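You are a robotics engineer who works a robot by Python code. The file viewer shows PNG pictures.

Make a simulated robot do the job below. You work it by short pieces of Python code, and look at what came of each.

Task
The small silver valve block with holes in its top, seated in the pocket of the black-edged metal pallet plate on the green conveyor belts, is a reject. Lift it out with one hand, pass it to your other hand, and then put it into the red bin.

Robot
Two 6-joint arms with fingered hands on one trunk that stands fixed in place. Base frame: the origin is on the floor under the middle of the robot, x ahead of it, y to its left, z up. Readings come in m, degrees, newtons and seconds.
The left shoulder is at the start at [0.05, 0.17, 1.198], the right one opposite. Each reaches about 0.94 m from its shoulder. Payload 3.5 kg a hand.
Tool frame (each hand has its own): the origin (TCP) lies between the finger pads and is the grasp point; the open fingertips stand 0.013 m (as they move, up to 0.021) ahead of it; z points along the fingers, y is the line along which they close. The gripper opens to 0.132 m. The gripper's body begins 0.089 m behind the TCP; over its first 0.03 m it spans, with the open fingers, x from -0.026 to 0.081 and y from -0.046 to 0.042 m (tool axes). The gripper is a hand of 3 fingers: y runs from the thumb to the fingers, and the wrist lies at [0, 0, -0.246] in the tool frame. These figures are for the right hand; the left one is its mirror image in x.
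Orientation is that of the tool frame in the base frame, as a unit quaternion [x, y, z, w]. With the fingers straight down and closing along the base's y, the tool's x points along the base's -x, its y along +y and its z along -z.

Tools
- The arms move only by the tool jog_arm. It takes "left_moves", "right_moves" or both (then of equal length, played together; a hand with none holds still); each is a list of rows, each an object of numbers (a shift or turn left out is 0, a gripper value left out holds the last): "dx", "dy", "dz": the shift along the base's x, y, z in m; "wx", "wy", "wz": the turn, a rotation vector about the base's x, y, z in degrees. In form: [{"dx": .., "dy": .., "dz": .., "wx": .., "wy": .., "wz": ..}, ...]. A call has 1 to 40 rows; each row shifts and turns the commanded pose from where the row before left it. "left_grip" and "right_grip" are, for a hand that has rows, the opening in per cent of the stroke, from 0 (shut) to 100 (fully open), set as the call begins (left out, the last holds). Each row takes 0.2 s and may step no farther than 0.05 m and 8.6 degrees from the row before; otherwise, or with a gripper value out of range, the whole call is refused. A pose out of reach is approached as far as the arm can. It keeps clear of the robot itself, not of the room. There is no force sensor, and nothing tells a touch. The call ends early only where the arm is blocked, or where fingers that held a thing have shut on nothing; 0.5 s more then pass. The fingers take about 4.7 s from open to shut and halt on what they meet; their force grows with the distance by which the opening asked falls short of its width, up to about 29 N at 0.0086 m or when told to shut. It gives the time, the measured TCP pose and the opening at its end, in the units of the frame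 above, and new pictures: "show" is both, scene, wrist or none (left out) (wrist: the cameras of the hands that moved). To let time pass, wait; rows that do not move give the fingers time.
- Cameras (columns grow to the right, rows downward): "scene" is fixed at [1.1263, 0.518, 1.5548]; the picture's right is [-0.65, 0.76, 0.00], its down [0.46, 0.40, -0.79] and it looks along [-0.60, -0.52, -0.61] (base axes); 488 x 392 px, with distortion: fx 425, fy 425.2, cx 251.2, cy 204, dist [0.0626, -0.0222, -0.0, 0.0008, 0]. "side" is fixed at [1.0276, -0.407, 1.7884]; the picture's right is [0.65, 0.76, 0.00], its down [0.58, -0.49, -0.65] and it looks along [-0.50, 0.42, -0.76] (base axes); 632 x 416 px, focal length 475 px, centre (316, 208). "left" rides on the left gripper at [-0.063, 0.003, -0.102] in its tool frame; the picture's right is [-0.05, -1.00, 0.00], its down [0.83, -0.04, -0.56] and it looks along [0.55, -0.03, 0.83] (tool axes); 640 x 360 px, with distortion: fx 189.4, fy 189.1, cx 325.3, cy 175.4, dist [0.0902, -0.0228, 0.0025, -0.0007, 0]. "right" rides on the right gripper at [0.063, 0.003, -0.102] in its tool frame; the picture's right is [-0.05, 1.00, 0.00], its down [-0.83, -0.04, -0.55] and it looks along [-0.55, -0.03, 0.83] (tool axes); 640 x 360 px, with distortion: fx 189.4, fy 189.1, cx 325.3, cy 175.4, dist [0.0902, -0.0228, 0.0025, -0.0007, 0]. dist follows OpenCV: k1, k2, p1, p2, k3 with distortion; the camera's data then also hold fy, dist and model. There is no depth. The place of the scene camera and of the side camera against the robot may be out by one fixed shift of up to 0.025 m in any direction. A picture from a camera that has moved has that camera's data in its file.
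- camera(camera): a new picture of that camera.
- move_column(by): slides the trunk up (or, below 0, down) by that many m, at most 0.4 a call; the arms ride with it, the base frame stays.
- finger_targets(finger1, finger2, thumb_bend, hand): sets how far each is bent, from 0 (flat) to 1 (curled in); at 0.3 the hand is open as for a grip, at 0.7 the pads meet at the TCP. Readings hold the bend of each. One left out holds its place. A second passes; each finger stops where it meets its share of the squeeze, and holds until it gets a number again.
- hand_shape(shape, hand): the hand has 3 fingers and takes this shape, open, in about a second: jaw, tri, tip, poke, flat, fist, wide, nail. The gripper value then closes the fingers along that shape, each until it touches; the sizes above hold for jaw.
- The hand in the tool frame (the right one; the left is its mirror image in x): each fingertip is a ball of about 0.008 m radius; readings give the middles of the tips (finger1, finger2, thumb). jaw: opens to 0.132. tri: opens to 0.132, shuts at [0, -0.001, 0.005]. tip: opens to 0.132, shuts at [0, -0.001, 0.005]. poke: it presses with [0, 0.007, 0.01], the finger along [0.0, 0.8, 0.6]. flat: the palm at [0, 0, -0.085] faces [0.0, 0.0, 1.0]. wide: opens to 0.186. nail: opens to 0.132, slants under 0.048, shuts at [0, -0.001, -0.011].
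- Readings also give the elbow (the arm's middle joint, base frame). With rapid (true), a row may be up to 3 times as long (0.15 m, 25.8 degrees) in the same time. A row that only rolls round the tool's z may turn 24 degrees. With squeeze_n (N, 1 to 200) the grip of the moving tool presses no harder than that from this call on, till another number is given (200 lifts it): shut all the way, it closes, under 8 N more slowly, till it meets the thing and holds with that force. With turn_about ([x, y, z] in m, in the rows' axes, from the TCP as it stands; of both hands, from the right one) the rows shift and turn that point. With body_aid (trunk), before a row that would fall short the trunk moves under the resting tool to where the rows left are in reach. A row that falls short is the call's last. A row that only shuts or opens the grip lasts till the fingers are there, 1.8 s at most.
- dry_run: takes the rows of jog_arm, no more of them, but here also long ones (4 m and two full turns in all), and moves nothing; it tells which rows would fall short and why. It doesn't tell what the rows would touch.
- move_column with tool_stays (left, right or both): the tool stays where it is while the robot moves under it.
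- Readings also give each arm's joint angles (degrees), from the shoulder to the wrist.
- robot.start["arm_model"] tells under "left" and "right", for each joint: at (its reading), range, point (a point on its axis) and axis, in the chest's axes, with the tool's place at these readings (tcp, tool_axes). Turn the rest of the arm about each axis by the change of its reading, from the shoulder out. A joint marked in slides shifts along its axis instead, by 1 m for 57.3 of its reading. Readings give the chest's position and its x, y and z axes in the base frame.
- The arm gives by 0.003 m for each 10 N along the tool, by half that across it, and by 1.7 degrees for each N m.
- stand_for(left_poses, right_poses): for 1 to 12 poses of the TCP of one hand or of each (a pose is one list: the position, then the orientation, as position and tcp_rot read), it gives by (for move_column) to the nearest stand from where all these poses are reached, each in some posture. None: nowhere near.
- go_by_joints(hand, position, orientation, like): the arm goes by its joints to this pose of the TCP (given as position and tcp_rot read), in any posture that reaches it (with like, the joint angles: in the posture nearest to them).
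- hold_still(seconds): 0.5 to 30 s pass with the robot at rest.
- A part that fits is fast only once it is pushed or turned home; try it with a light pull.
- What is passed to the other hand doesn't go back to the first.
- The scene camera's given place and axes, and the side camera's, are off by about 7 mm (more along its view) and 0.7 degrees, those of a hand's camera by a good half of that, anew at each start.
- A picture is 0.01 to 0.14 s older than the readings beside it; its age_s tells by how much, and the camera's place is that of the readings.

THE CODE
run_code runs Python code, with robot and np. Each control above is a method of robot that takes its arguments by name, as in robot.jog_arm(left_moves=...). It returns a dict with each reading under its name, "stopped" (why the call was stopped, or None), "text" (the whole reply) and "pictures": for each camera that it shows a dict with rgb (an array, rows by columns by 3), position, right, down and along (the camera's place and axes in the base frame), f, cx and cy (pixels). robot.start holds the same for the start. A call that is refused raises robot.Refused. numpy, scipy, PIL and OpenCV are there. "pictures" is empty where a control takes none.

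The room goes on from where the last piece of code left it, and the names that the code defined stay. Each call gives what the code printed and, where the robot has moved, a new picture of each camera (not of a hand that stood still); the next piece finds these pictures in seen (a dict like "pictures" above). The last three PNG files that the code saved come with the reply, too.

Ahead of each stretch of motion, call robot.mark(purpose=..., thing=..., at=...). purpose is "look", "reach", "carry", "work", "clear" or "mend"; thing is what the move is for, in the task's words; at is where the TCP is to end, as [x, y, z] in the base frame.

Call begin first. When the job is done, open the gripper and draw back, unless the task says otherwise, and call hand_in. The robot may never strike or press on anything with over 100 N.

Request:
begin()

```text
The code runs in /workdir/runs/start0.
clock: 0.0
left_position: [0.618, 0.2588, 1.2195]
left_tcp_rot: [0.0, 1.0, 0.0, 0.0]
left_width: 0.1321
left_shape: jaw
left_bend: [0.3, 0.3, 0.3]
left_fingertips: [[-0.0118, 0.0746, 0.0051], [0.0122, 0.0739, 0.0052], [-0.0001, -0.0752, 0.0032]]
left_joint angles: [8.9, 115.2, 0.0, 12.3, 0.0, -115.2, 81.1]
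left_elbow: [0.5285, 0.2452, 1.4237]
right_position: [0.597, -0.3042, 1.2192]
right_tcp_rot: [0.0, 1.0, -0.001, 0.004]
right_width: 0.1322
right_shape: jaw
right_bend: [0.3, 0.3, 0.3]
right_fingertips: [[0.0122, 0.0746, 0.0048], [-0.012, 0.0729, 0.005], [0.0004, -0.0754, 0.0032]]
right_joint angles: [13.8, 115.6, 0.0, 11.6, 0.0, -115.2, -103.8]
right_elbow: [0.5054, -0.2844, 1.4259]
trunk travel left (down, up): [-0.683, 0.027]
chest position: [0.0008, 0.0001, 1.1967]
chest axes: [[1.0, 0.0, -0.0003], [0.0, 1.0, 0.0], [0.0003, 0.0, 1.0]]
at 0 s; pictures: scene, right, left, side
```

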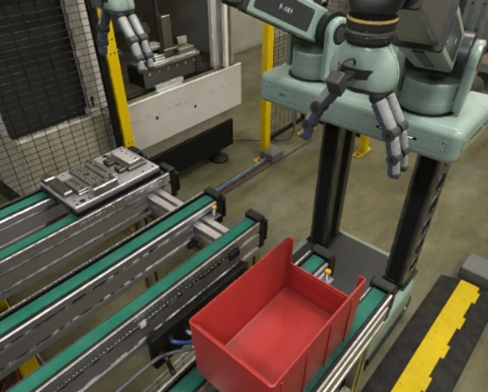

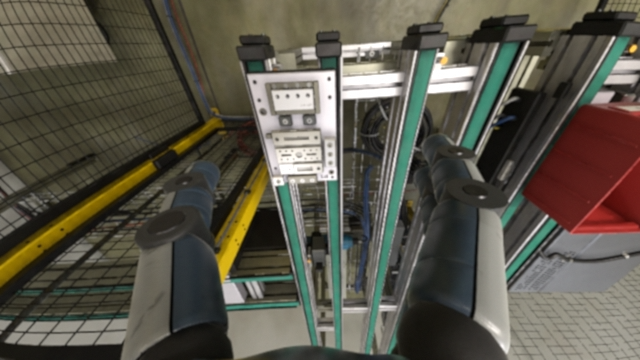

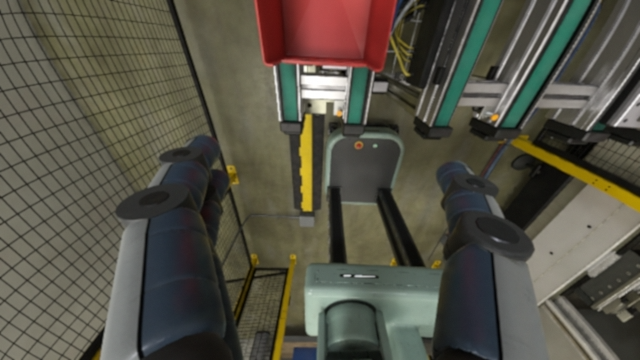

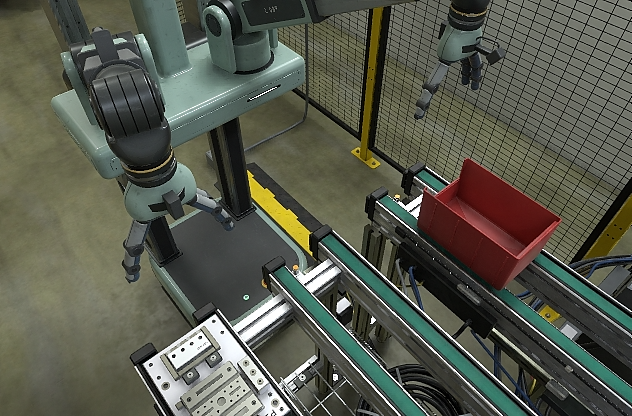

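```python
import numpy as np, cv2, json
from PIL import Image
S=robot.start
print(S.keys())
for k,v in S['pictures'].items():
    print(k,{a:(b if a!='rgb' else b.shape) for a,b in v.items()})
print(json.dumps(S['arm_model']))
def crop(p,box,s,name):
    im=Image.fromarray(p['rgb']).crop(box); im=im.resize((im.width*s,im.height*s),Image.BICUBIC); im.save(name)
P=S['pictures']
crop(P['right'],(230,50,360,200),7,'a.png')
crop(P['side'],(120,296,300,416),6,'b.png')
crop(P['scene'],(30,130,190,230),7,'c.png')
```

```text
dict_keys(['stopped', 'text', 'clock', 'left_position', 'left_tcp_rot', 'left_width', 'left_shape', 'left_bend', 'left_fingertips', 'left_joint angles', 'left_elbow', 'right_position', 'right_tcp_rot', 'right_width', 'right_shape', 'right_bend', 'right_fingertips', 'right_joint angles', 'right_elbow', 'trunk travel left (down, up)', 'chest position', 'chest axes', 'pictures', 'arm_model'])
scene {'position': array([1.1263, 0.518 , 1.5548]), 'right': array([-0.6513,  0.7588,  0.    ]), 'down': array([ 0.4617,  0.3963, -0.7936]), 'along': array([-0.6022, -0.5169, -0.6085]), 'f': 425.0, 'cx': 251.2, 'cy': 204.0, 'fy': 425.2, 'dist': array([ 0.0626, -0.0222, -0.    ,  0.0008,  0.    ]), 'model': 'radial', 'age_s': 0.082, 'rgb': (392, 488, 3)}
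right {'position': array([ 0.5338, -0.3021,  1.3216]), 'right': array([ 0.0509,  0.9987, -0.0014]), 'down': array([ 0.8271, -0.0414,  0.5606]), 'along': array([ 0.5599, -0.0297, -0.828 ]), 'f': 189.4, 'cx': 325.3, 'cy': 175.4, 'fy': 189.1, 'dist': array([ 0.0902, -0.0228,  0.0025, -0.0007,  0.    ]), 'model': 'radial', 'age_s': 0.096, 'rgb': (360, 640, 3)}
left {'position': array([0.6806, 0.261 , 1.3225]), 'right': array([ 5.210e-02, -9.986e-01, -3.000e-04]), 'down': array([-0.8302, -0.0435,  0.5558]), 'along': array([-0.555 , -0.0288, -0.8313]), 'f': 189.4, 'cx': 325.3, 'cy': 175.4, 'fy': 189.1, 'dist': array([ 0.0902, -0.0228,  0.0025, -0.0007,  0.    ]), 'model': 'radial', 'age_s': 0.068, 'rgb': (360, 640, 3)}
side {'position': array([ 1.0276, -0.407 ,  1.7884]), 'right': array([0.647 , 0.7625, 0.    ]), 'down': array([ 0.5773, -0.4899, -0.6532]), 'along': array([-0.4981,  0.4226, -0.7572]), 'f': 474.9, 'cx': 316.0, 'cy': 208.0, 'age_s': 0.091, 'rgb': (416, 632, 3)}
{"left": {"at": [8.88, 115.16, 0.01, 12.3, 0.0, -115.16, 81.12], "range": [[-107.0, 107.0], [38.0, 138.0], [0.0, 0.0], [0.0, 16.0], [-164.0, 164.0], [-115.0, 115.0], [-172.0, 172.0]], "point": [[0.0497, 0.17, -0.1293], [0.0497, 0.1701, 0.0007], [0.318, 0.212, 0.1283], [0.5278, 0.2448, 0.2281], [0.5278, 0.2448, 0.2281], [0.6172, 0.2587, 0.2707], [0.6173, 0.2587, 0.2057]], "axis": [[-0.0003, 0.0, 1.0], [0.1543, -0.988, 0.0001], [0.0, 0.0, 0.0], [0.8942, 0.1397, 0.4254], [-0.8942, -0.1397, -0.4254], [0.1543, -0.988, 0.0001], [-0.0003, 0.0, 1.0]], "slides": [false, false, false, true, false, false, false], "tcp": [0.6173, 0.2587, 0.0243], "tool_axes": [[-1.0, 0.0, -0.0003], [0.0, 1.0, 0.0], [0.0003, 0.0, -1.0]]}, "right": {"at": [13.82, 115.57, 0.0, 11.6, 0.0, -115.17, -103.82], "range": [[-107.0, 107.0], [38.0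, 138.0], [0.0, 0.0], [0.0, 16.0], [-164.0, 164.0], [-115.0, 115.0], [-172.0, 172.0]], "point": [[0.0497, -0.17, -0.1293], [0.0497, -0.1699, 0.0007], [0.3125, -0.2346, 0.1303], [0.5074, -0.2825, 0.2264], [0.5074, -0.2825, 0.2264], [0.595, -0.304, 0.2696], [0.5954, -0.3042, 0.2046]], "axis": [[0.0003, 0.0, -1.0], [-0.2388, -0.9711, 0.0], [0.0, 0.0, 0.0], [0.8759, -0.2154, 0.4318], [0.8759, -0.2154, 0.4318], [-0.2388, -0.9711, 0.0], [0.0071, -0.0018, -1.0]], "slides": [false, false, false, true, false, false, false], "tcp": [0.5967, -0.3045, 0.0232], "tool_axes": [[-1.0, 0.0, -0.0071], [0.0, 1.0, -0.0018], [0.0071, -0.0018, -1.0]]}}
at 0 s; pictures: a.png, b.png, c.png
```

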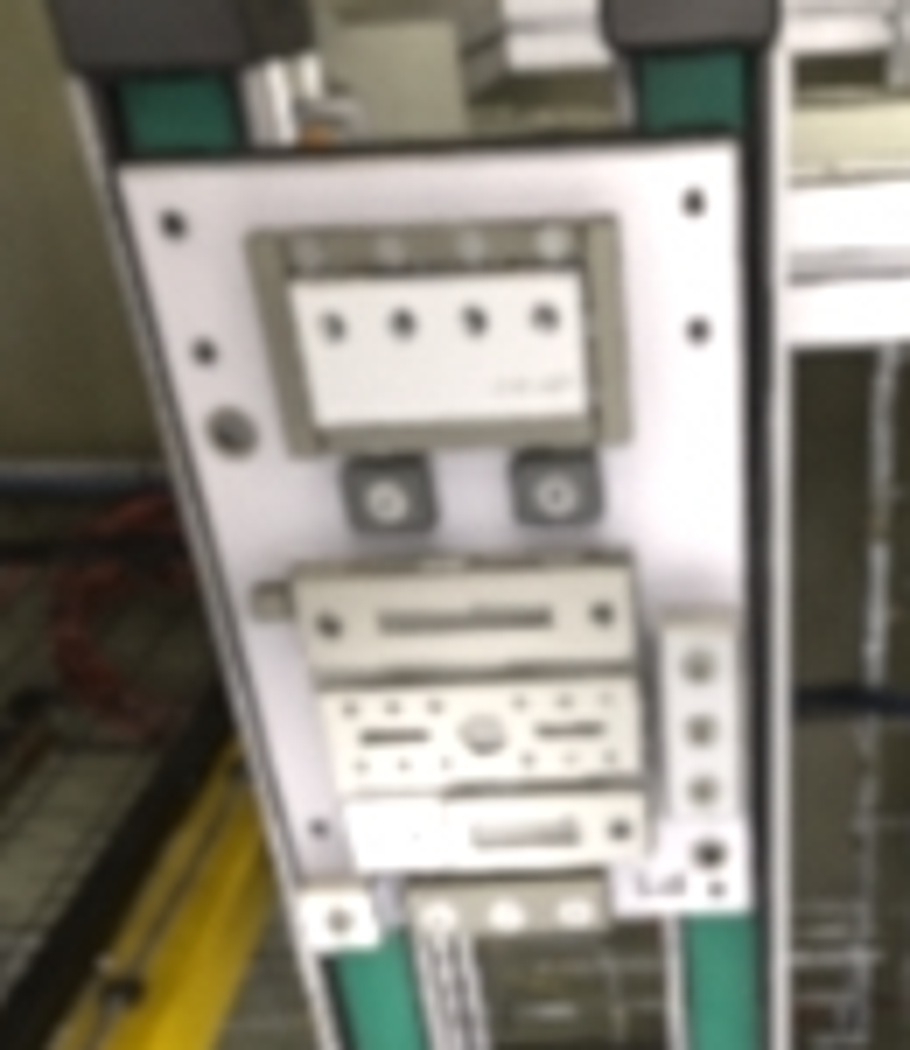

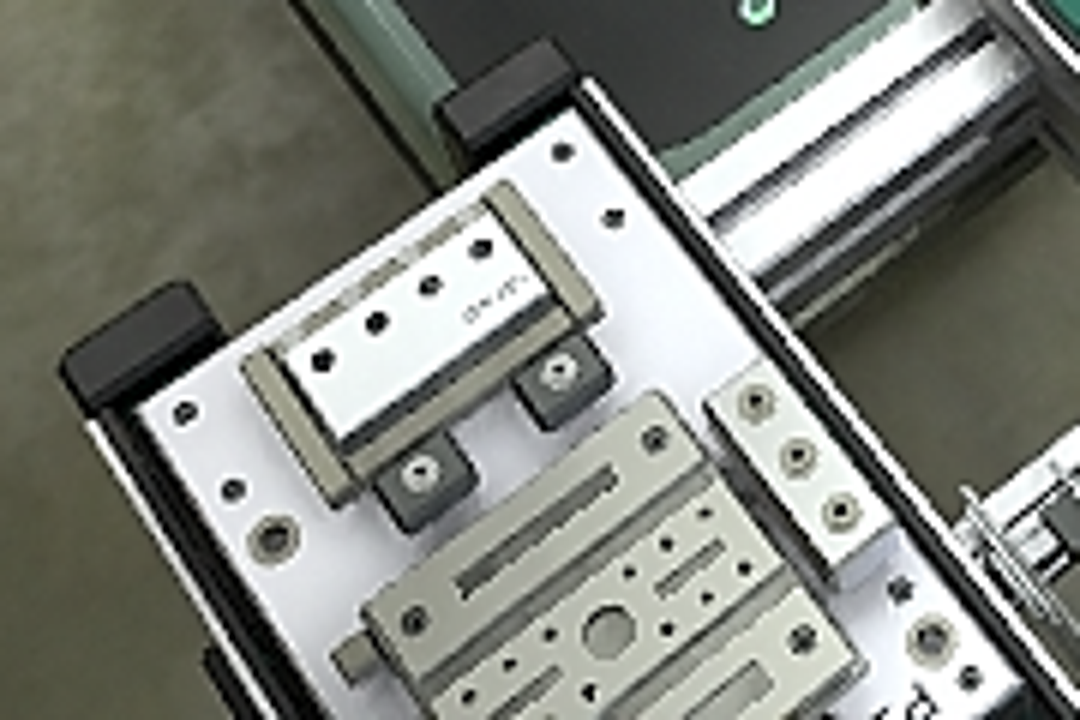

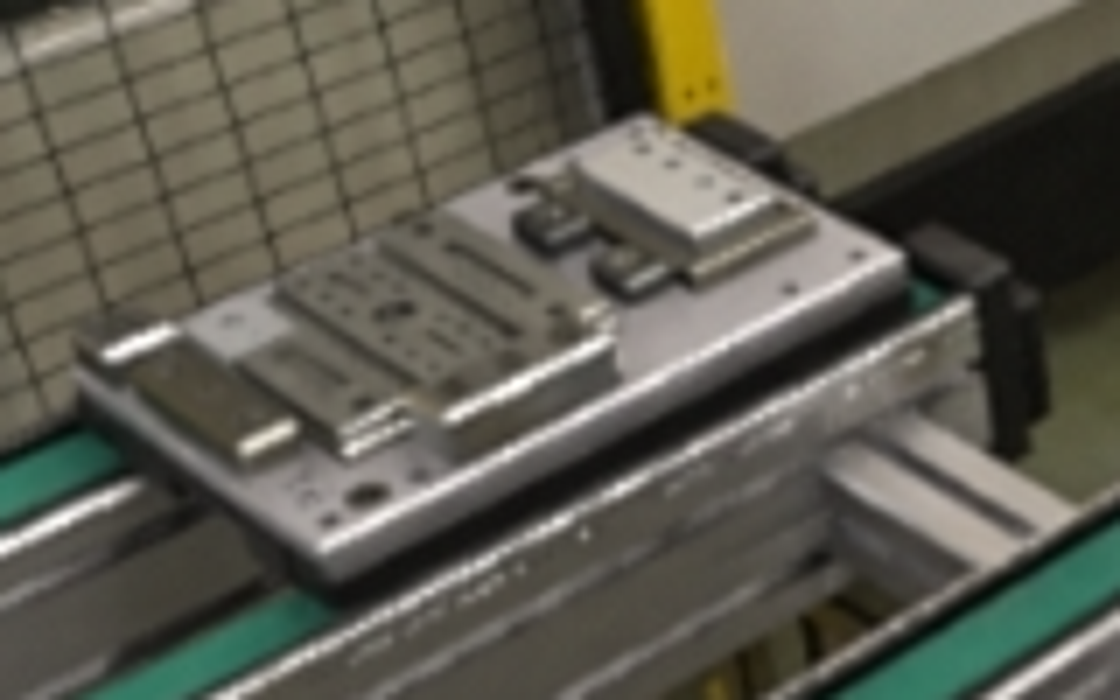

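```python
from scipy.spatial.transform import Rotation as Rot
from scipy.optimize import least_squares
def KD(p):
    K=np.array([[p['f'],0,p['cx']],[0,p.get('fy',p['f']),p['cy']],[0,0,1.]]); d=np.array(p.get('dist',np.zeros(5)),float); return K,d
def ray(p,uv):
    K,d=KD(p); n=cv2.undistortPoints(np.array([[uv]],float),K,d)[0,0]
    v=n[0]*np.array(p['right'])+n[1]*np.array(p['down'])+np.array(p['along']); return np.array(p['position']),v/np.linalg.norm(v)
def proj(p,X):
    K,d=KD(p); X=np.atleast_2d(X)-p['position']; R=np.array([p['right'],p['down'],p['along']])
    return cv2.projectPoints((X@R.T).astype(float),np.zeros(3),np.zeros(3),K,d)[0][:,0]
def tri(obs):
    A=np.zeros((3,3));b=np.zeros(3);rs=[ray(p,uv) for p,uv in obs]
    for o,v in rs:
        M=np.eye(3)-np.outer(v,v);A+=M;b+=M@o
    X=np.linalg.solve(A,b); return X,[round(float(np.linalg.norm(np.cross(X-o,v))),4) for o,v in rs]
def onz(p,uv,z):
    o,v=ray(p,uv); return o+v*(z-o[2])/v[2]
def un(o,s,pts): return [((x+.5)/s-.5+o[0],(y+.5)/s-.5+o[1]) for x,y in pts]
np.set_printoptions(precision=4,suppress=True)
names='h1 h2 h3 h4 c1 c2 c3 c4 p1 p2 p3 p4'.split()
r=un((230,50),7,[(333,326),(402,323),(474,320),(545,317),(289,283),(580,272),(586,412),(315,428),(694,202),(698,330),(173,224),(204,352)])
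s=un((120,296),6,[(322,360),(376,322),(429,285),(482,247),(282,350),(484,208),(548,292),(338,441),(562,151),(613,217),(185,412),(233,489)])
c=un((30,130),7,[(641,147),(673,164),(704,181),(735,197),(650,122),(778,197),(694,240),(577,160),(857,256),(790,289)])
for i,n in enumerate(names):
    obs=[(P['right'],r[i]),(P['side'],s[i])]
    print(n,'r+s',*tri(obs),end=' ')
    if i<len(c): print('| all',*tri(obs+[(P['scene'],c[i])]),'| r+c',*tri([obs[0],(P['scene'],c[i])]))
    else: print()
crop(P['side'],(400,140,580,310),6,'a.png');crop(P['scene'],(170,220,400,392),5,'b.png');crop(P['left'],(230,0,430,140),5,'c.png')
```

```text
h1 r+s [ 0.5998 -0.3781  0.9926] [0.0057, 0.0057] | all [ 0.6013 -0.3794  0.9837] [0.0064, 0.0076, 0.0056] | r+c [ 0.6014 -0.3878  0.9758] [0.0003, 0.0003]
h2 r+s [ 0.5998 -0.3612  0.9931] [0.0066, 0.0066] | all [ 0.6009 -0.3621  0.983 ] [0.0074, 0.0083, 0.0052] | r+c [ 0.6008 -0.3707  0.975 ] [0.0006, 0.0006]
h3 r+s [ 0.5999 -0.344   0.993 ] [0.0072, 0.0072] | all [ 0.6007 -0.3445  0.9825] [0.0079, 0.0087, 0.0049] | r+c [ 0.6006 -0.353   0.9745] [0.001, 0.001]
h4 r+s [ 0.6    -0.3267  0.9934] [0.0081, 0.0081] | all [ 0.6005 -0.3268  0.9825] [0.0088, 0.0095, 0.0047] | r+c [ 0.6003 -0.3355  0.9744] [0.0015, 0.0015]
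c1 r+s [ 0.5903 -0.3855  0.9946] [0.0057, 0.0057] | all [ 0.5916 -0.3869  0.9869] [0.0064, 0.0071, 0.005] | r+c [ 0.5911 -0.3953  0.9794] [0.0003, 0.0003]
c2 r+s [ 0.5905 -0.3188  0.9944] [0.007, 0.007] | all [ 0.5899 -0.3182  0.9812] [0.0084, 0.0085, 0.0042] | r+c [ 0.5901 -0.3254  0.9737] [0.0026, 0.0026]
c3 r+s [ 0.6225 -0.3192  0.9882] [0.0085, 0.0085] | all [ 0.6241 -0.3193  0.9782] [0.0089, 0.0101, 0.0052] | r+c [ 0.6244 -0.3282  0.97  ] [0.001, 0.001]
c4 r+s [ 0.6228 -0.387   0.9905] [0.0063, 0.0063] | all [ 0.6244 -0.3882  0.9839] [0.0068, 0.0073, 0.0044] | r+c [ 0.6241 -0.3965  0.977 ] [0.0002, 0.0002]
p1 r+s [ 0.5804 -0.2904  0.9774] [0.0092, 0.0092] | all [ 0.5795 -0.2891  0.9627] [0.0102, 0.0106, 0.0044] | r+c [ 0.5793 -0.2975  0.954 ] [0.0027, 0.0027]
p2 r+s [ 0.6081 -0.2902  0.9745] [0.0094, 0.0094] | all [ 0.6087 -0.2894  0.9624] [0.0099, 0.0109, 0.0048] | r+c [ 0.6089 -0.2981  0.9538] [0.002, 0.002]
p3 r+s [ 0.5799 -0.4147  0.9777] [0.0046, 0.0046] 
p4 r+s [ 0.608  -0.4155  0.9748] [0.0051, 0.0051]
at 0 s; pictures: a.png, b.png, c.png
```

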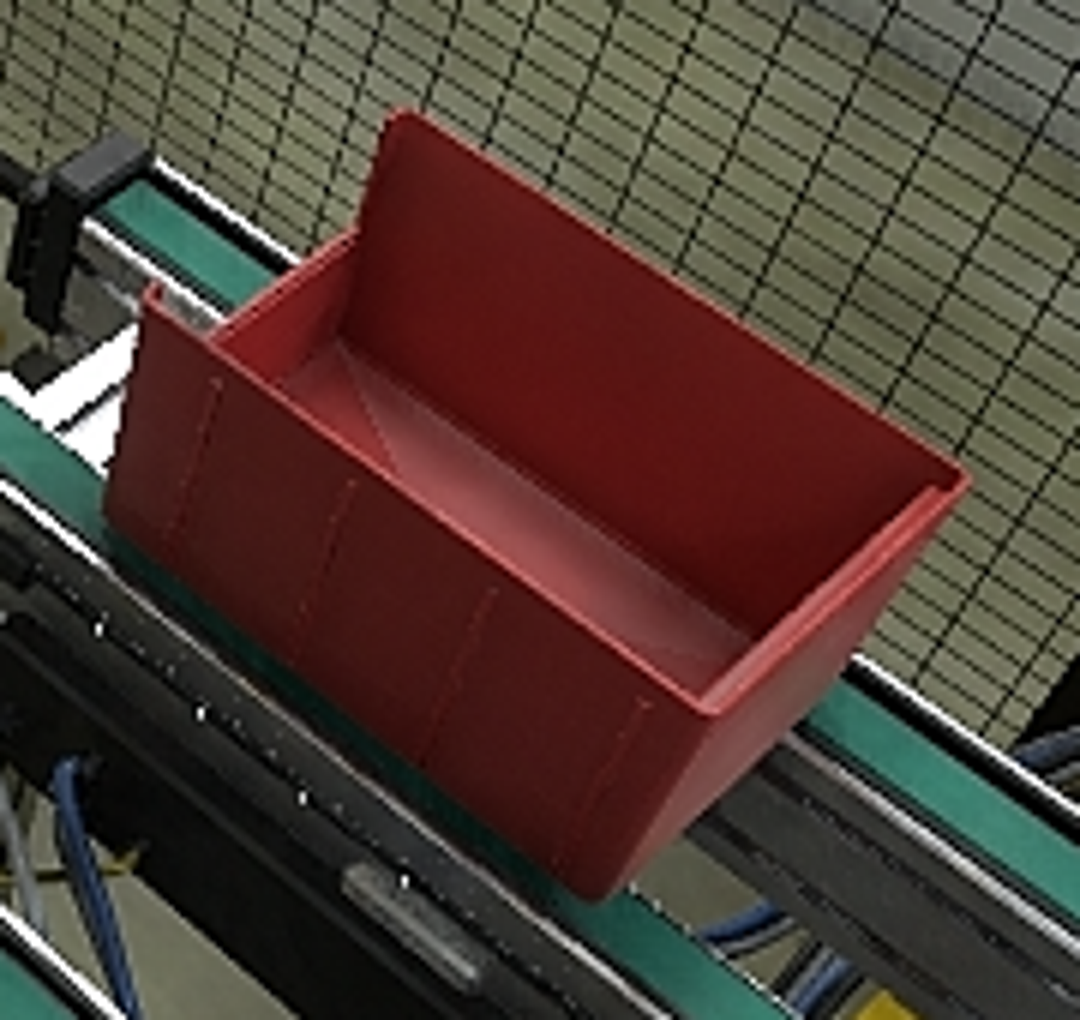

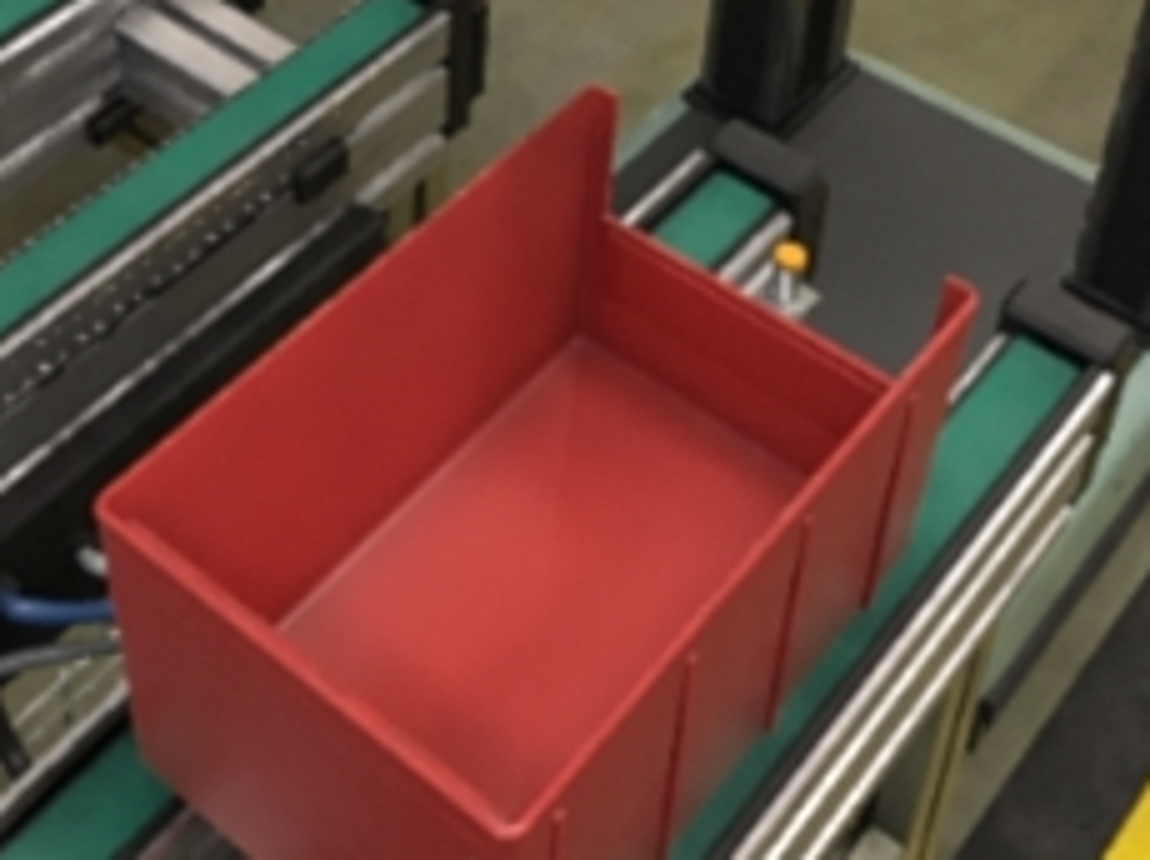

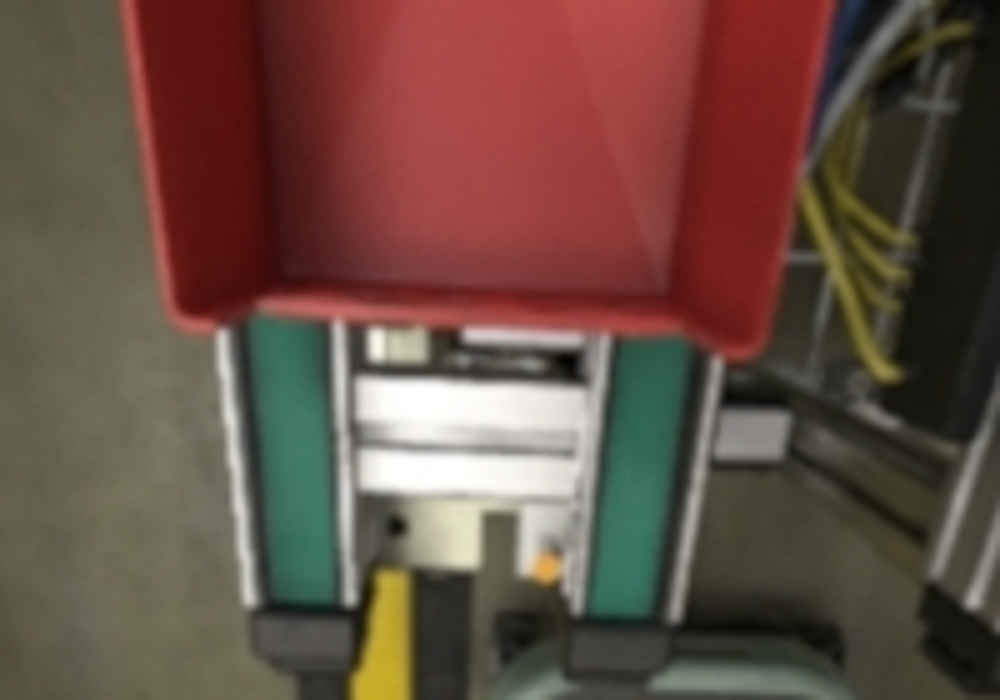

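```python
def tips(st,h):
    R=Rot.from_quat(st[h+'_tcp_rot']); return R.apply(np.array(st[h+'_fingertips']))+np.array(st[h+'_position'])
def avgcam(name,n=6):
    ps=[robot.camera(camera=name)['pictures'][name] for _ in range(n)]
    p=dict(ps[-1]); p['rgb']=np.clip(np.mean([q['rgb'].astype(float) for q in ps],0)+.5,0,255).astype(np.uint8); return p
def view(p,box,s,pts=None,lines=None,gamma=1.0):
    a=(255*(p['rgb']/255.)**gamma).astype(np.uint8)
    im=Image.fromarray(a).crop(box); im=np.array(im.resize((im.width*s,im.height*s),Image.BICUBIC))
    f=lambda X:[(int(round((u-box[0]+.5)*s-.5)),int(round((v-box[1]+.5)*s-.5))) for u,v in proj(p,np.array(X))]
    if pts is not None:
        for q in f(pts): cv2.drawMarker(im,q,(255,0,0),cv2.MARKER_CROSS,12,1)
    for L in (lines or []):
        q=f(L)
        for a_,b_ in zip(q[:-1],q[1:]): cv2.line(im,a_,b_,(255,0,0),1,cv2.LINE_AA)
    return im
def save(n,*ims):
    H=max(i.shape[0] for i in ims); Image.fromarray(np.hstack([np.pad(i,((0,H-i.shape[0]),(0,0),(0,0))) for i in ims])).save(n)
A={n:avgcam(n) for n in ['scene','side','right','left']}
T=np.vstack([tips(S,'right'),tips(S,'left')]); print(T)
print(proj(A['side'],T),proj(A['scene'],T))
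save('a.png',view(A['side'],(110,170,250,300),6,T,gamma=.7),view(A['side'],(400,20,510,130),6,T,gamma=.7))
save('b.png',view(A['scene'],(85,0,175,90),6,T,gamma=.7),view(A['scene'],(285,50,425,190),6,T,gamma=.7))
save('c.png',view(A['right'],(120,100,520,300),4,T[:3],gamma=.7))
```

```text
[[ 0.5848 -0.2296  1.2142]
 [ 0.609  -0.2313  1.2142]
 [ 0.5966 -0.3796  1.2161]
 [ 0.6298  0.3334  1.2144]
 [ 0.6058  0.3327  1.2143]
 [ 0.6181  0.1836  1.2163]]
[[217.6768 229.1912]
 [225.4318 239.3674]
 [130.2657 288.3362]
 [470.26    98.8077]
 [460.4022  93.4759]
 [415.2833 126.5732]] [[151.2616  75.3952]
 [141.6518  78.3778]
 [105.0215  59.6814]
 [381.5464 181.0614]
 [388.9882 173.7629]
 [299.256  142.6932]]
at 0 s; pictures: a.png, b.png, c.png
```

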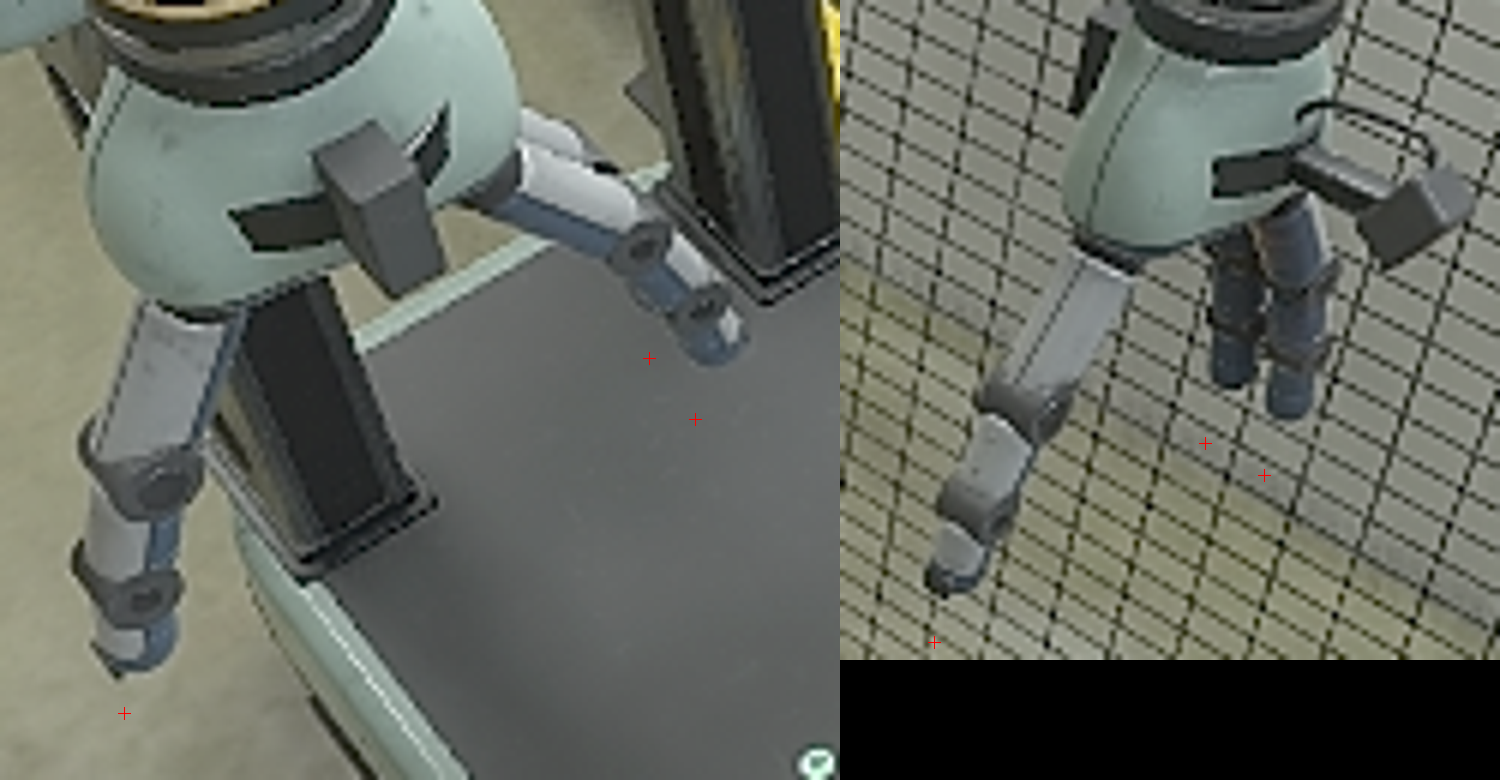

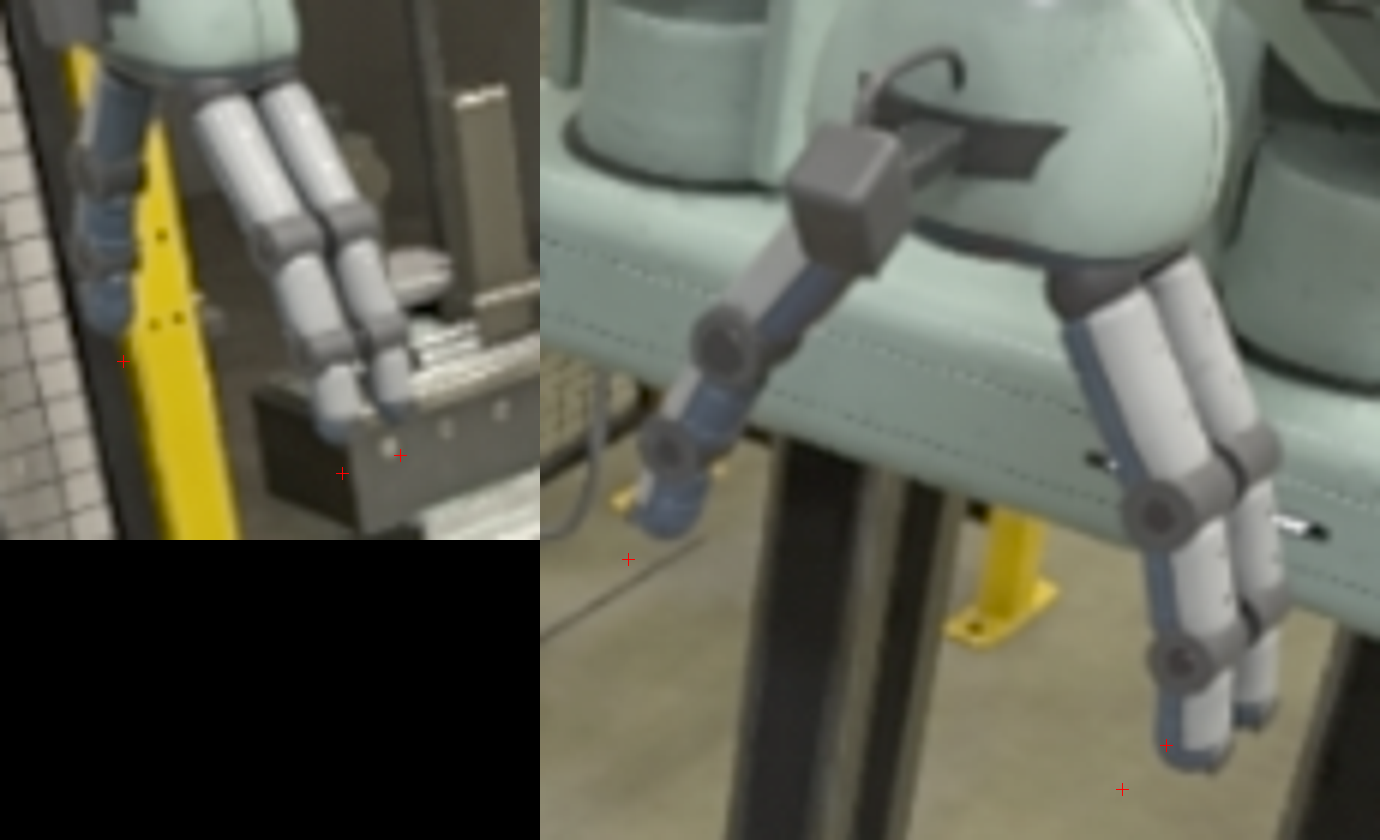

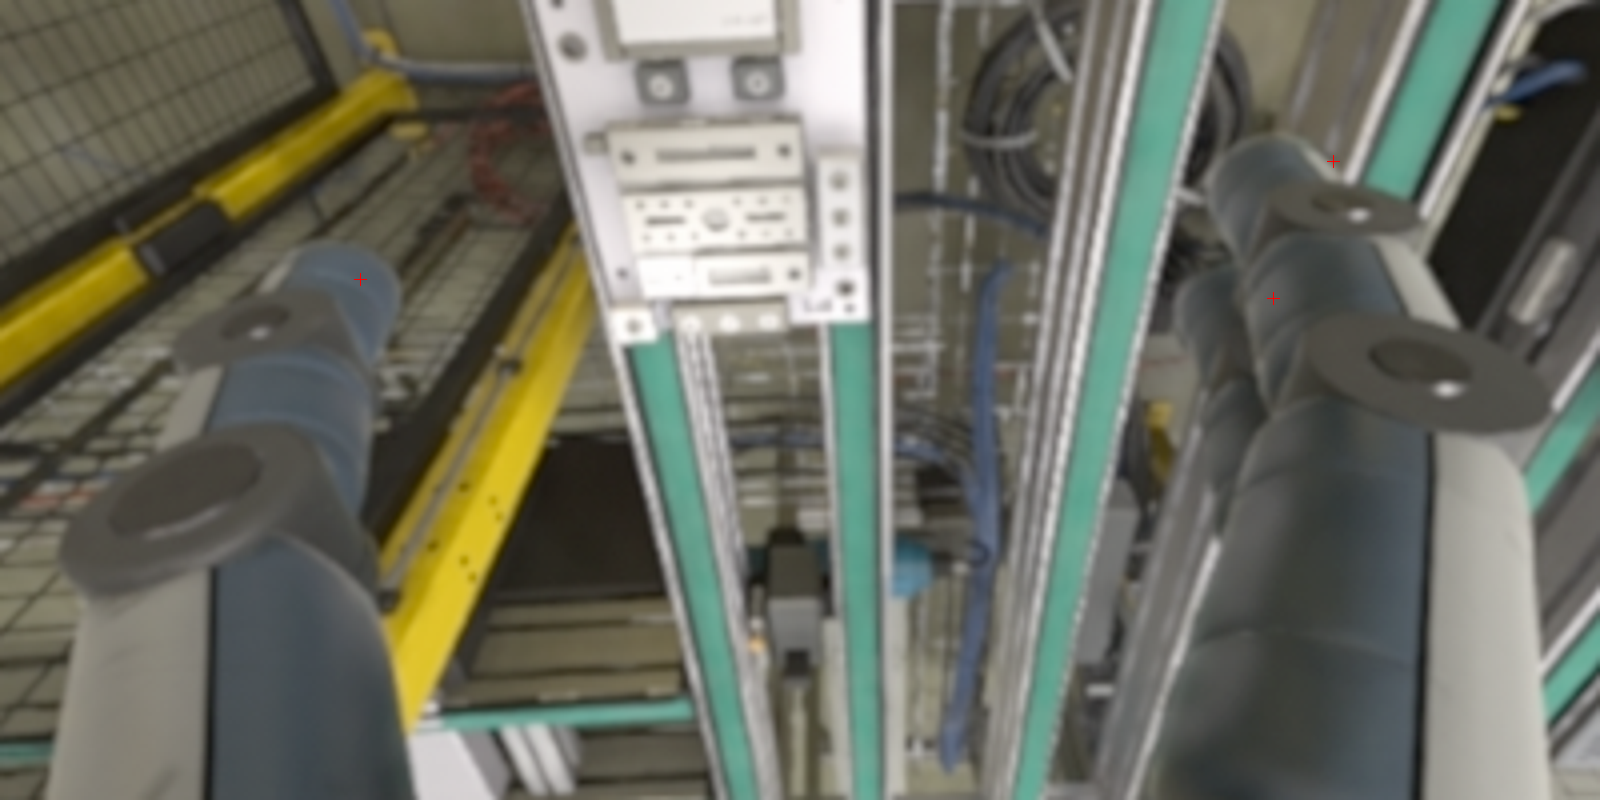

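```python
save('a.png',view(A['left'],(120,100,520,300),4,T[3:],gamma=.7))
save('b.png',view(A['side'],(150,316,230,392),14))
save('c.png',view(A['scene'],(95,140,165,185),18))
```

```text
at 0 s; pictures: a.png, b.png, c.png
```

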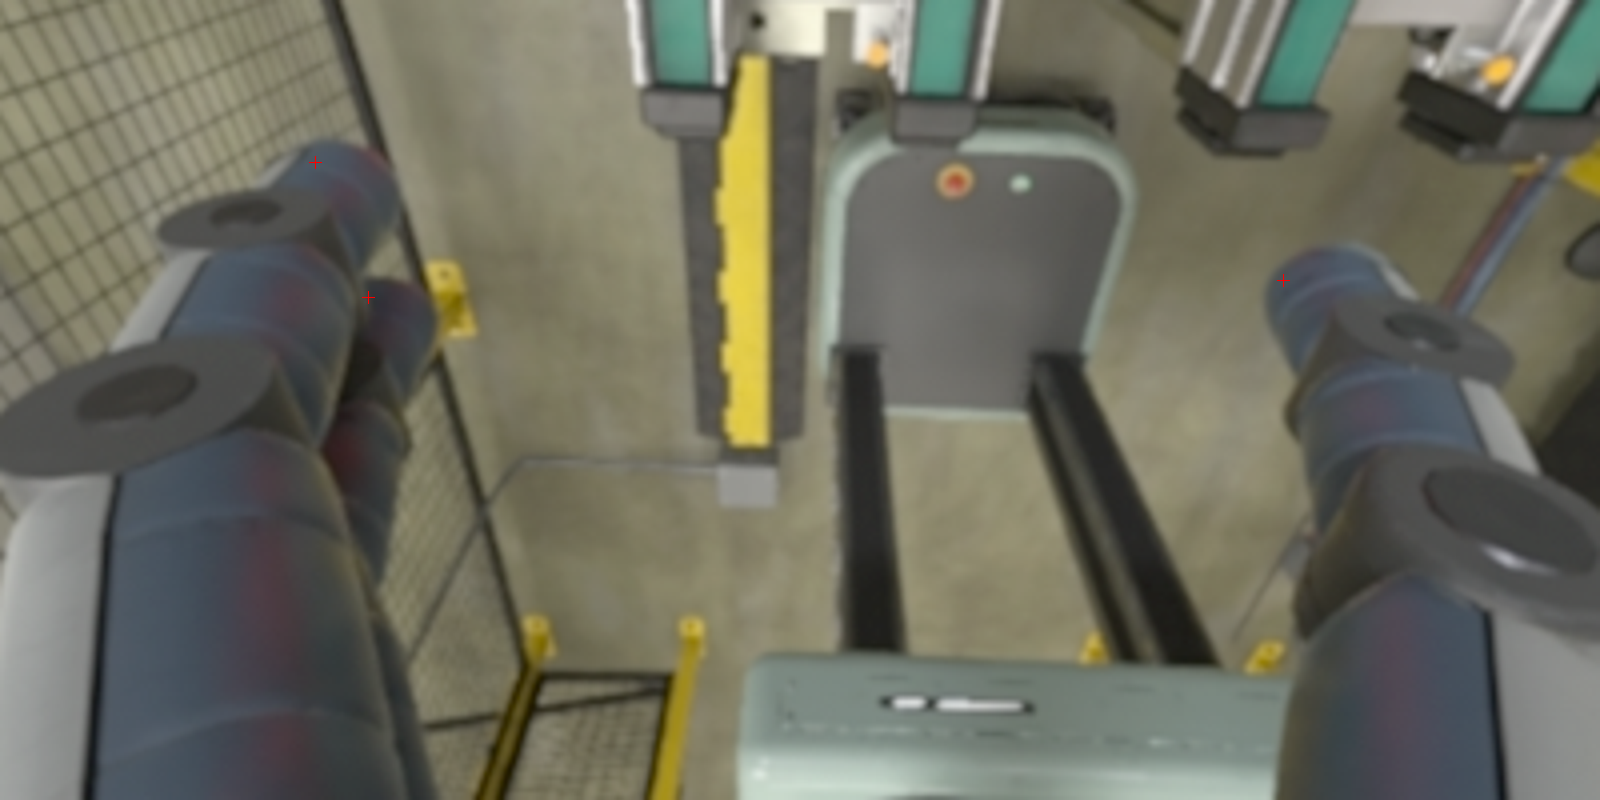

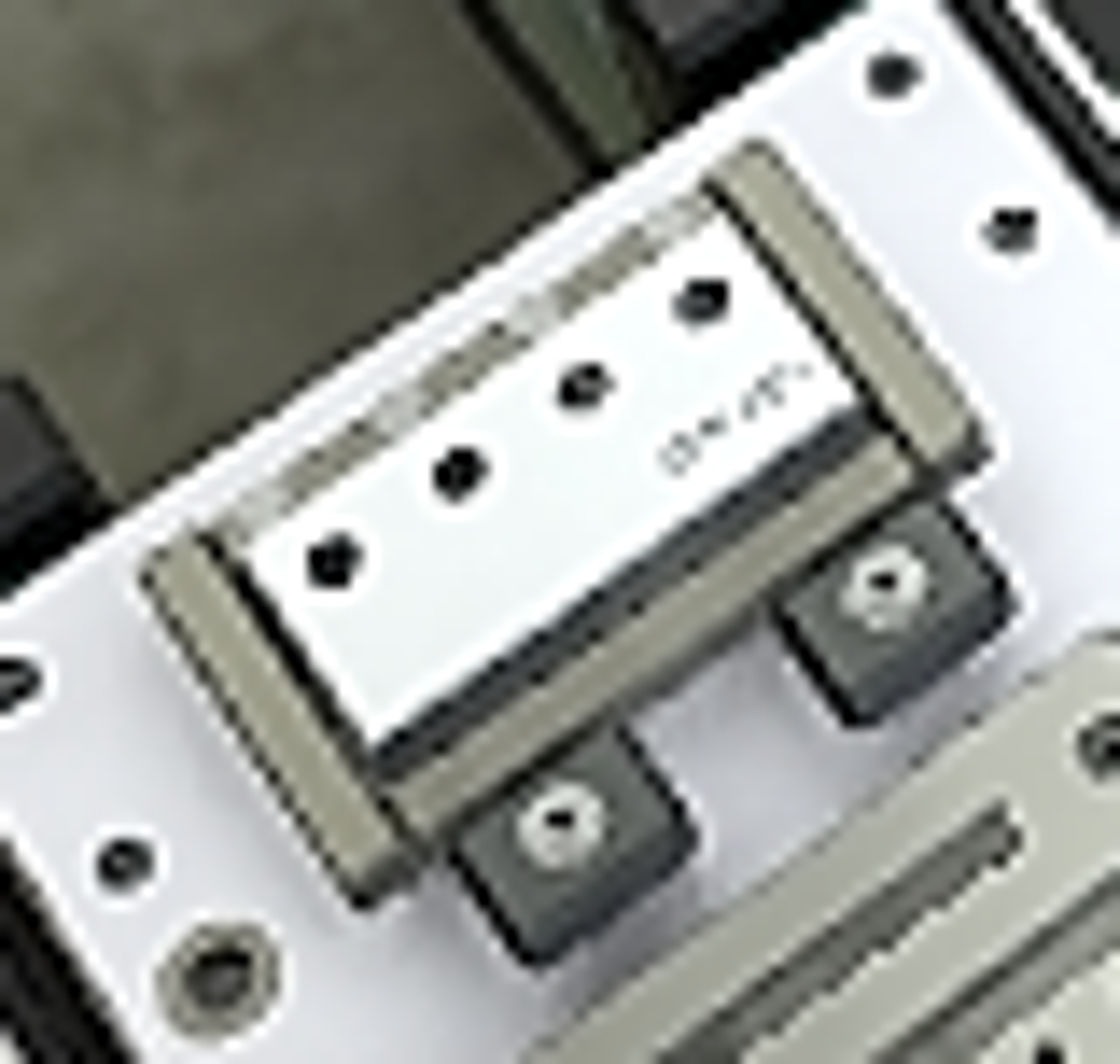

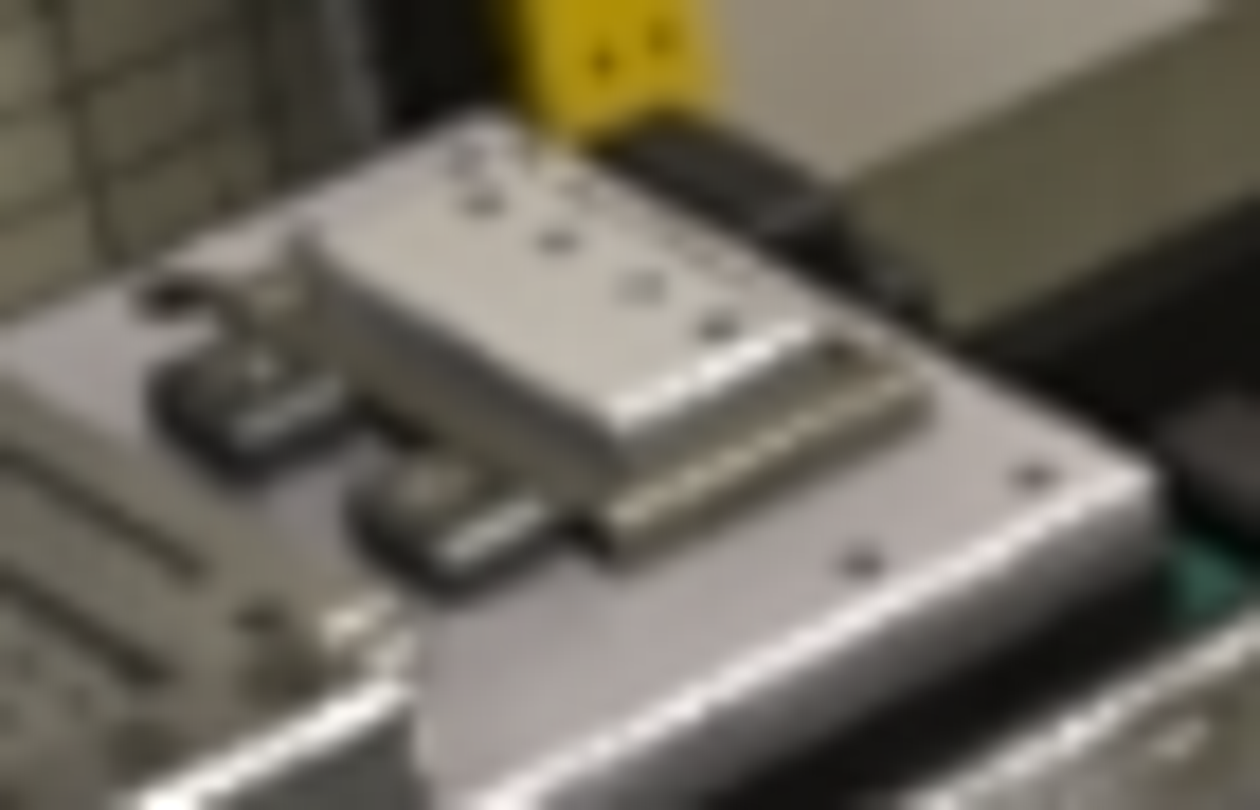

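```python
def corr(p,x):
    q=dict(p); R=np.array([p['right'],p['down'],p['along']]).T
    q['position']=np.array(p['position'])+R@x[:3]
    R2=R@Rot.from_rotvec(x[3:6]).as_matrix(); q['right'],q['down'],q['along']=R2.T; return q
OBS=[] # (camname, picture, point name or xyz, uv, sigma)
def add(cam,p,o,s,d,sig=0.5):
    for k,v in d: OBS.append((cam,p,k,un(o,s,[v])[0],sig))
add('side',A['side'],(110,170),6,[(T[2],(140,637)),(T[1],(713,332))],.8)
add('side',A['side'],(400,20),6,[(T[5],(115,570)),(T[3],(450,395)),(T[4],(393,365))],.8)
add('scene',A['scene'],(85,0),6,[(T[2],(107,308)),(T[1],(337,420)),(T[0],(394,400))],.8)
add('scene',A['scene'],(285,50),6,[(T[5],(127,505)),(T[3],(653,735)),(T[4],(703,695))],.8)
add('right',A['right'],(120,100),4,[(T[2],(343,297)),(T[0],(1270,190)),(T[1],(1228,318))],1.5)
add('left',A['left'],(120,100),4,[(T[5],(1330,300)),(T[3],(337,197)),(T[4],(385,325))],1.5)
add('right',A['right'],(230,50),7,list(zip('h1 h2 h3 h4 p1 p2 p3 p4 p5 s1 s2 f0 f1 f2 b1 b2 b3'.split(),[(333,326),(402,323),(474,320),(545,317),(694,202),(698,330),(173,224),(204,352),(232,433),(385,500),(557,494),(483,735),(328,625),(601,613),(698,666),(701,730),(704,790)])))
add('side',A['side'],(150,316),14,list(zip('h1 h2 h3 h4 p1 p2 p4 p5 s1 s2'.split(),[(334,562),(459,473),(583,386),(703,300),(891,75),(1011,229),(124,863),(219,979),(560,822),(885,583)])))
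add('side',A['side'],(120,296),6,list(zip('p3 f0 f1 f2 b1 b2 b3'.split(),[(185,412),(608,631),(414,621),(654,438),(757,402),(798,456),(841,511)])))
add('scene',A['scene'],(95,140),18,list(zip('h1 h2 h3 h4 p1 p2'.split(),[(481,202),(556,241),(640,285),(716,328),(1033,476),(859,563)])))
add('scene',A['scene'],(30,130),7,[('f0',(394,313)),('f1',(423,229)),('f2',(556,314))])
add('side',A['side'],(400,140),6,[('Bnl',(398,113)),('Bfl',(967,478)),('Bfr',(708,712)),('Bnr',(150,295)),('Fnl',(342,342))],1.2)
add('scene',A['scene'],(170,220),5,[('Bnr',(598,90)),('Bnl',(968,288)),('Bfl',(510,832)),('Bfr',(102,505)),('Fnr',(582,338)),('o1',(790,255))],1.2)
add('left',A['left'],(230,0),5,[('Bnl',(180,322)),('Bnr',(760,352)),('Fnl',(283,275)),('Fnr',(667,292)),('o1',(547,568))],1.2)
add('left',A['left'],(120,100),4,[('led',(1020,183)),('o2',(1497,69))],.7)
add('side',A['side'],(110,170),6,[('led',(818,764))],.7)
add('side',A['side'],(0,0),1,[('o2',(295.5,267))],1.2)
add('scene',A['scene'],(0,0),1,[('o2',(214,207))],1.5)
CN=['scene','side','right','left']
def bundle(verbose=True):
    global CX,PT
    ks=sorted({o[2] for o in OBS if isinstance(o[2],str)})
    X0=np.array([tri([(o[1],o[3]) for o in OBS if isinstance(o[2],str) and o[2]==k])[0] for k in ks])
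    def res(x):
        cx=x[:24].reshape(4,6);X=x[24:].reshape(-1,3);r=[]
        for cam,p,k,uv,sg in OBS:
            r+=list((proj(corr(p,cx[CN.index(cam)]),X[ks.index(k)] if isinstance(k,str) else k)[0]-uv)/sg)
        for i in range(4): r+=list(cx[i,:3]/(.016 if i<2 else .004))+list(cx[i,3:]/np.radians(.7 if i<2 else .4))
        return np.array(r)
    s=least_squares(res,np.r_[np.zeros(24),X0.ravel()],loss='soft_l1',x_scale=.01)
    CX=dict(zip(CN,s.x[:24].reshape(4,6)));PT=dict(zip(ks,s.x[24:].reshape(-1,3)))
    sd=np.sqrt(np.diag(np.linalg.inv(s.jac.T@s.jac)))[24:].reshape(-1,3)
    print('rms',np.sqrt(np.mean(s.fun**2)))
    for k in CN: print(k,CX[k][:3],np.degrees(CX[k][3:]))
    if verbose:
        for k,e in zip(ks,sd): print(k,PT[k],e)
    for o,e in zip(OBS,s.fun[:2*len(OBS)].reshape(-1,2)):
        if np.linalg.norm(e)>2: print('big',o[0],o[2],e)
bundle()
```

```text
rms 0.41433340187559187
scene [-0.0102  0.0089  0.029 ] [-0.0489  0.2663  0.1291]
side [-0.003   0.0126  0.0062] [-0.6125 -0.1978  0.1608]
right [ 0.0048 -0.0032 -0.0046] [-0.0835  0.2109 -0.1239]
left [-0.0039 -0.0044  0.0032] [-0.0308 -0.3495  0.4163]
Bfl [0.8912 0.3377 1.0385] [0.0022 0.0017 0.0031]
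Bfr [0.8902 0.1927 1.039 ] [0.0021 0.002  0.0028]
Bnl [0.6596 0.3372 1.0377] [0.0017 0.0018 0.0028]
Bnr [0.6599 0.194  1.0378] [0.0017 0.0016 0.0028]
Fnl [0.6659 0.3332 0.9169] [0.0024 0.0032 0.0066]
Fnr [0.6665 0.1993 0.9196] [0.0024 0.0024 0.0052]
b1 [ 0.6961 -0.2962  0.9649] [0.0015 0.0011 0.0024]
b2 [ 0.7171 -0.2963  0.9652] [0.0015 0.0011 0.0024]
b3 [ 0.7381 -0.2961  0.9653] [0.0016 0.0011 0.0024]
f0 [ 0.7199 -0.3643  0.9567] [0.0016 0.0013 0.0019]
f1 [ 0.6821 -0.4045  0.9564] [0.0016 0.0014 0.002 ]
f2 [ 0.6821 -0.3241  0.9556] [0.0015 0.0012 0.002 ]
h1 [ 0.6004 -0.3861  0.9607] [0.0015 0.0014 0.0021]
h2 [ 0.6003 -0.3683  0.961 ] [0.0015 0.0013 0.0021]
h3 [ 0.6002 -0.35    0.9608] [0.0015 0.0013 0.002 ]
h4 [ 0.6003 -0.3319  0.961 ] [0.0015 0.0012 0.002 ]
led [ 0.2038 -0.0533  0.256 ] [0.0098 0.0047 0.0179]
o1 [0.5684 0.2313 0.9074] [0.0041 0.0026 0.0069]
o2 [ 0.5698 -0.0846  0.9103] [0.0027 0.0024 0.0036]
p1 [ 0.5788 -0.2931  0.9423] [0.0015 0.0012 0.0021]
p2 [ 0.6089 -0.2932  0.9426] [0.0015 0.0012 0.002 ]
p3 [ 0.5788 -0.4253  0.9437] [0.0017 0.0017 0.0027]
p4 [ 0.6091 -0.4256  0.9435] [0.0017 0.0016 0.0026]
p5 [ 0.6301 -0.4235  0.9438] [0.0017 0.0016 0.0025]
s1 [ 0.6462 -0.3815  0.9563] [0.0016 0.0014 0.0024]
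s2 [ 0.6463 -0.3339  0.9565] [0.0015 0.0012 0.0024]
at 0 s; pictures: none, as the robot has not moved
```

```python
C=lambda n,p=None: corr(p if p is not None else A[n],CX[n])
for n,o,s,pts in [('side',(150,316),14,[(240,560),(715,205),(862,398),(372,750)]),('right',(230,50),7,[(289,283),(580,272),(586,412),(315,428)])]:
    print(n,np.array([onz(C(n),uv,.961) for uv in un(o,s,pts)]))
def rect(x0,x1,y0,y1,z): return [[x0,y0,z],[x1,y0,z],[x1,y1,z],[x0,y1,z],[x0,y0,z]]
a=un((150,316),14,[(140,565),(760,135),(985,435),(355,890)]);b=un((230,50),7,[(246,230),(618,215),(631,441),(288,458)])
for u,v in zip(a,b): print(tri([(C('side'),u),(C('right'),v)]))
cc=un((95,140),18,[(928,378),(612,520)])
print(tri([(C('side'),a[1]),(C('right'),b[1]),(C('scene'),cc[0])]),tri([(C('side'),a[2]),(C('right'),b[2]),(C('scene'),cc[1])]))
L=[rect(.589,.627,-.395,-.323,.961),rect(.578,.637,-.406,-.312,.950),rect(.578,.637,-.406,-.312,.943)]
save('a.png',view(C('scene'),(95,140,165,185),18,lines=L));save('b.png',view(C('side'),(150,316,230,392),12,lines=L),view(C('right'),(255,70,330,130),12,lines=L))
def Q(z,y):
    z=np.array(z,float);z/=np.linalg.norm(z);y=np.array(y,float);y-=z*(y@z);y/=np.linalg.norm(y);return Rot.from_matrix(np.array([np.cross(y,z),y,z]).T)
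pose=lambda p,R:[float(v) for v in list(p)+list(R.as_quat())]
D=Q([0,0,-1],[0,1,0])
print(robot.stand_for(right_poses=[pose([.608,-.359,.963],D),pose([.58,0,1.2],Q([0,1,0],[0,0,1]))],left_poses=[pose([.58,0,1.2],Q([0,-1,0],[1,0,0])),pose([.73,.28,.94],Q([0,0,-1],[1,0,0])),pose([.73,.28,1.1],Q([0,0,-1],[1,0,0]))])['text'])
```

```text
side [[ 0.5925 -0.3953  0.961 ]
 [ 0.5898 -0.3237  0.961 ]
 [ 0.6253 -0.3233  0.961 ]
 [ 0.6252 -0.3949  0.961 ]]
right [[ 0.5901 -0.3946  0.961 ]
 [ 0.5903 -0.3222  0.961 ]
 [ 0.6237 -0.3236  0.961 ]
 [ 0.625  -0.3956  0.961 ]]
(array([ 0.5796, -0.4052,  0.9513]), [0.0, 0.0])
(array([ 0.5796, -0.3124,  0.951 ]), [0.0002, 0.0002])
(array([ 0.6347, -0.3127,  0.9502]), [0.0, 0.0])
(array([ 0.6351, -0.406 ,  0.9529]), [0.0009, 0.0009])
(array([ 0.5799, -0.3126,  0.9512]), [0.0002, 0.0004, 0.0004]) (array([ 0.6346, -0.3128,  0.9527]), [0.0012, 0.0006, 0.0009])
by: None
at 0 s; pictures: scene, side, a.png, b.png
```

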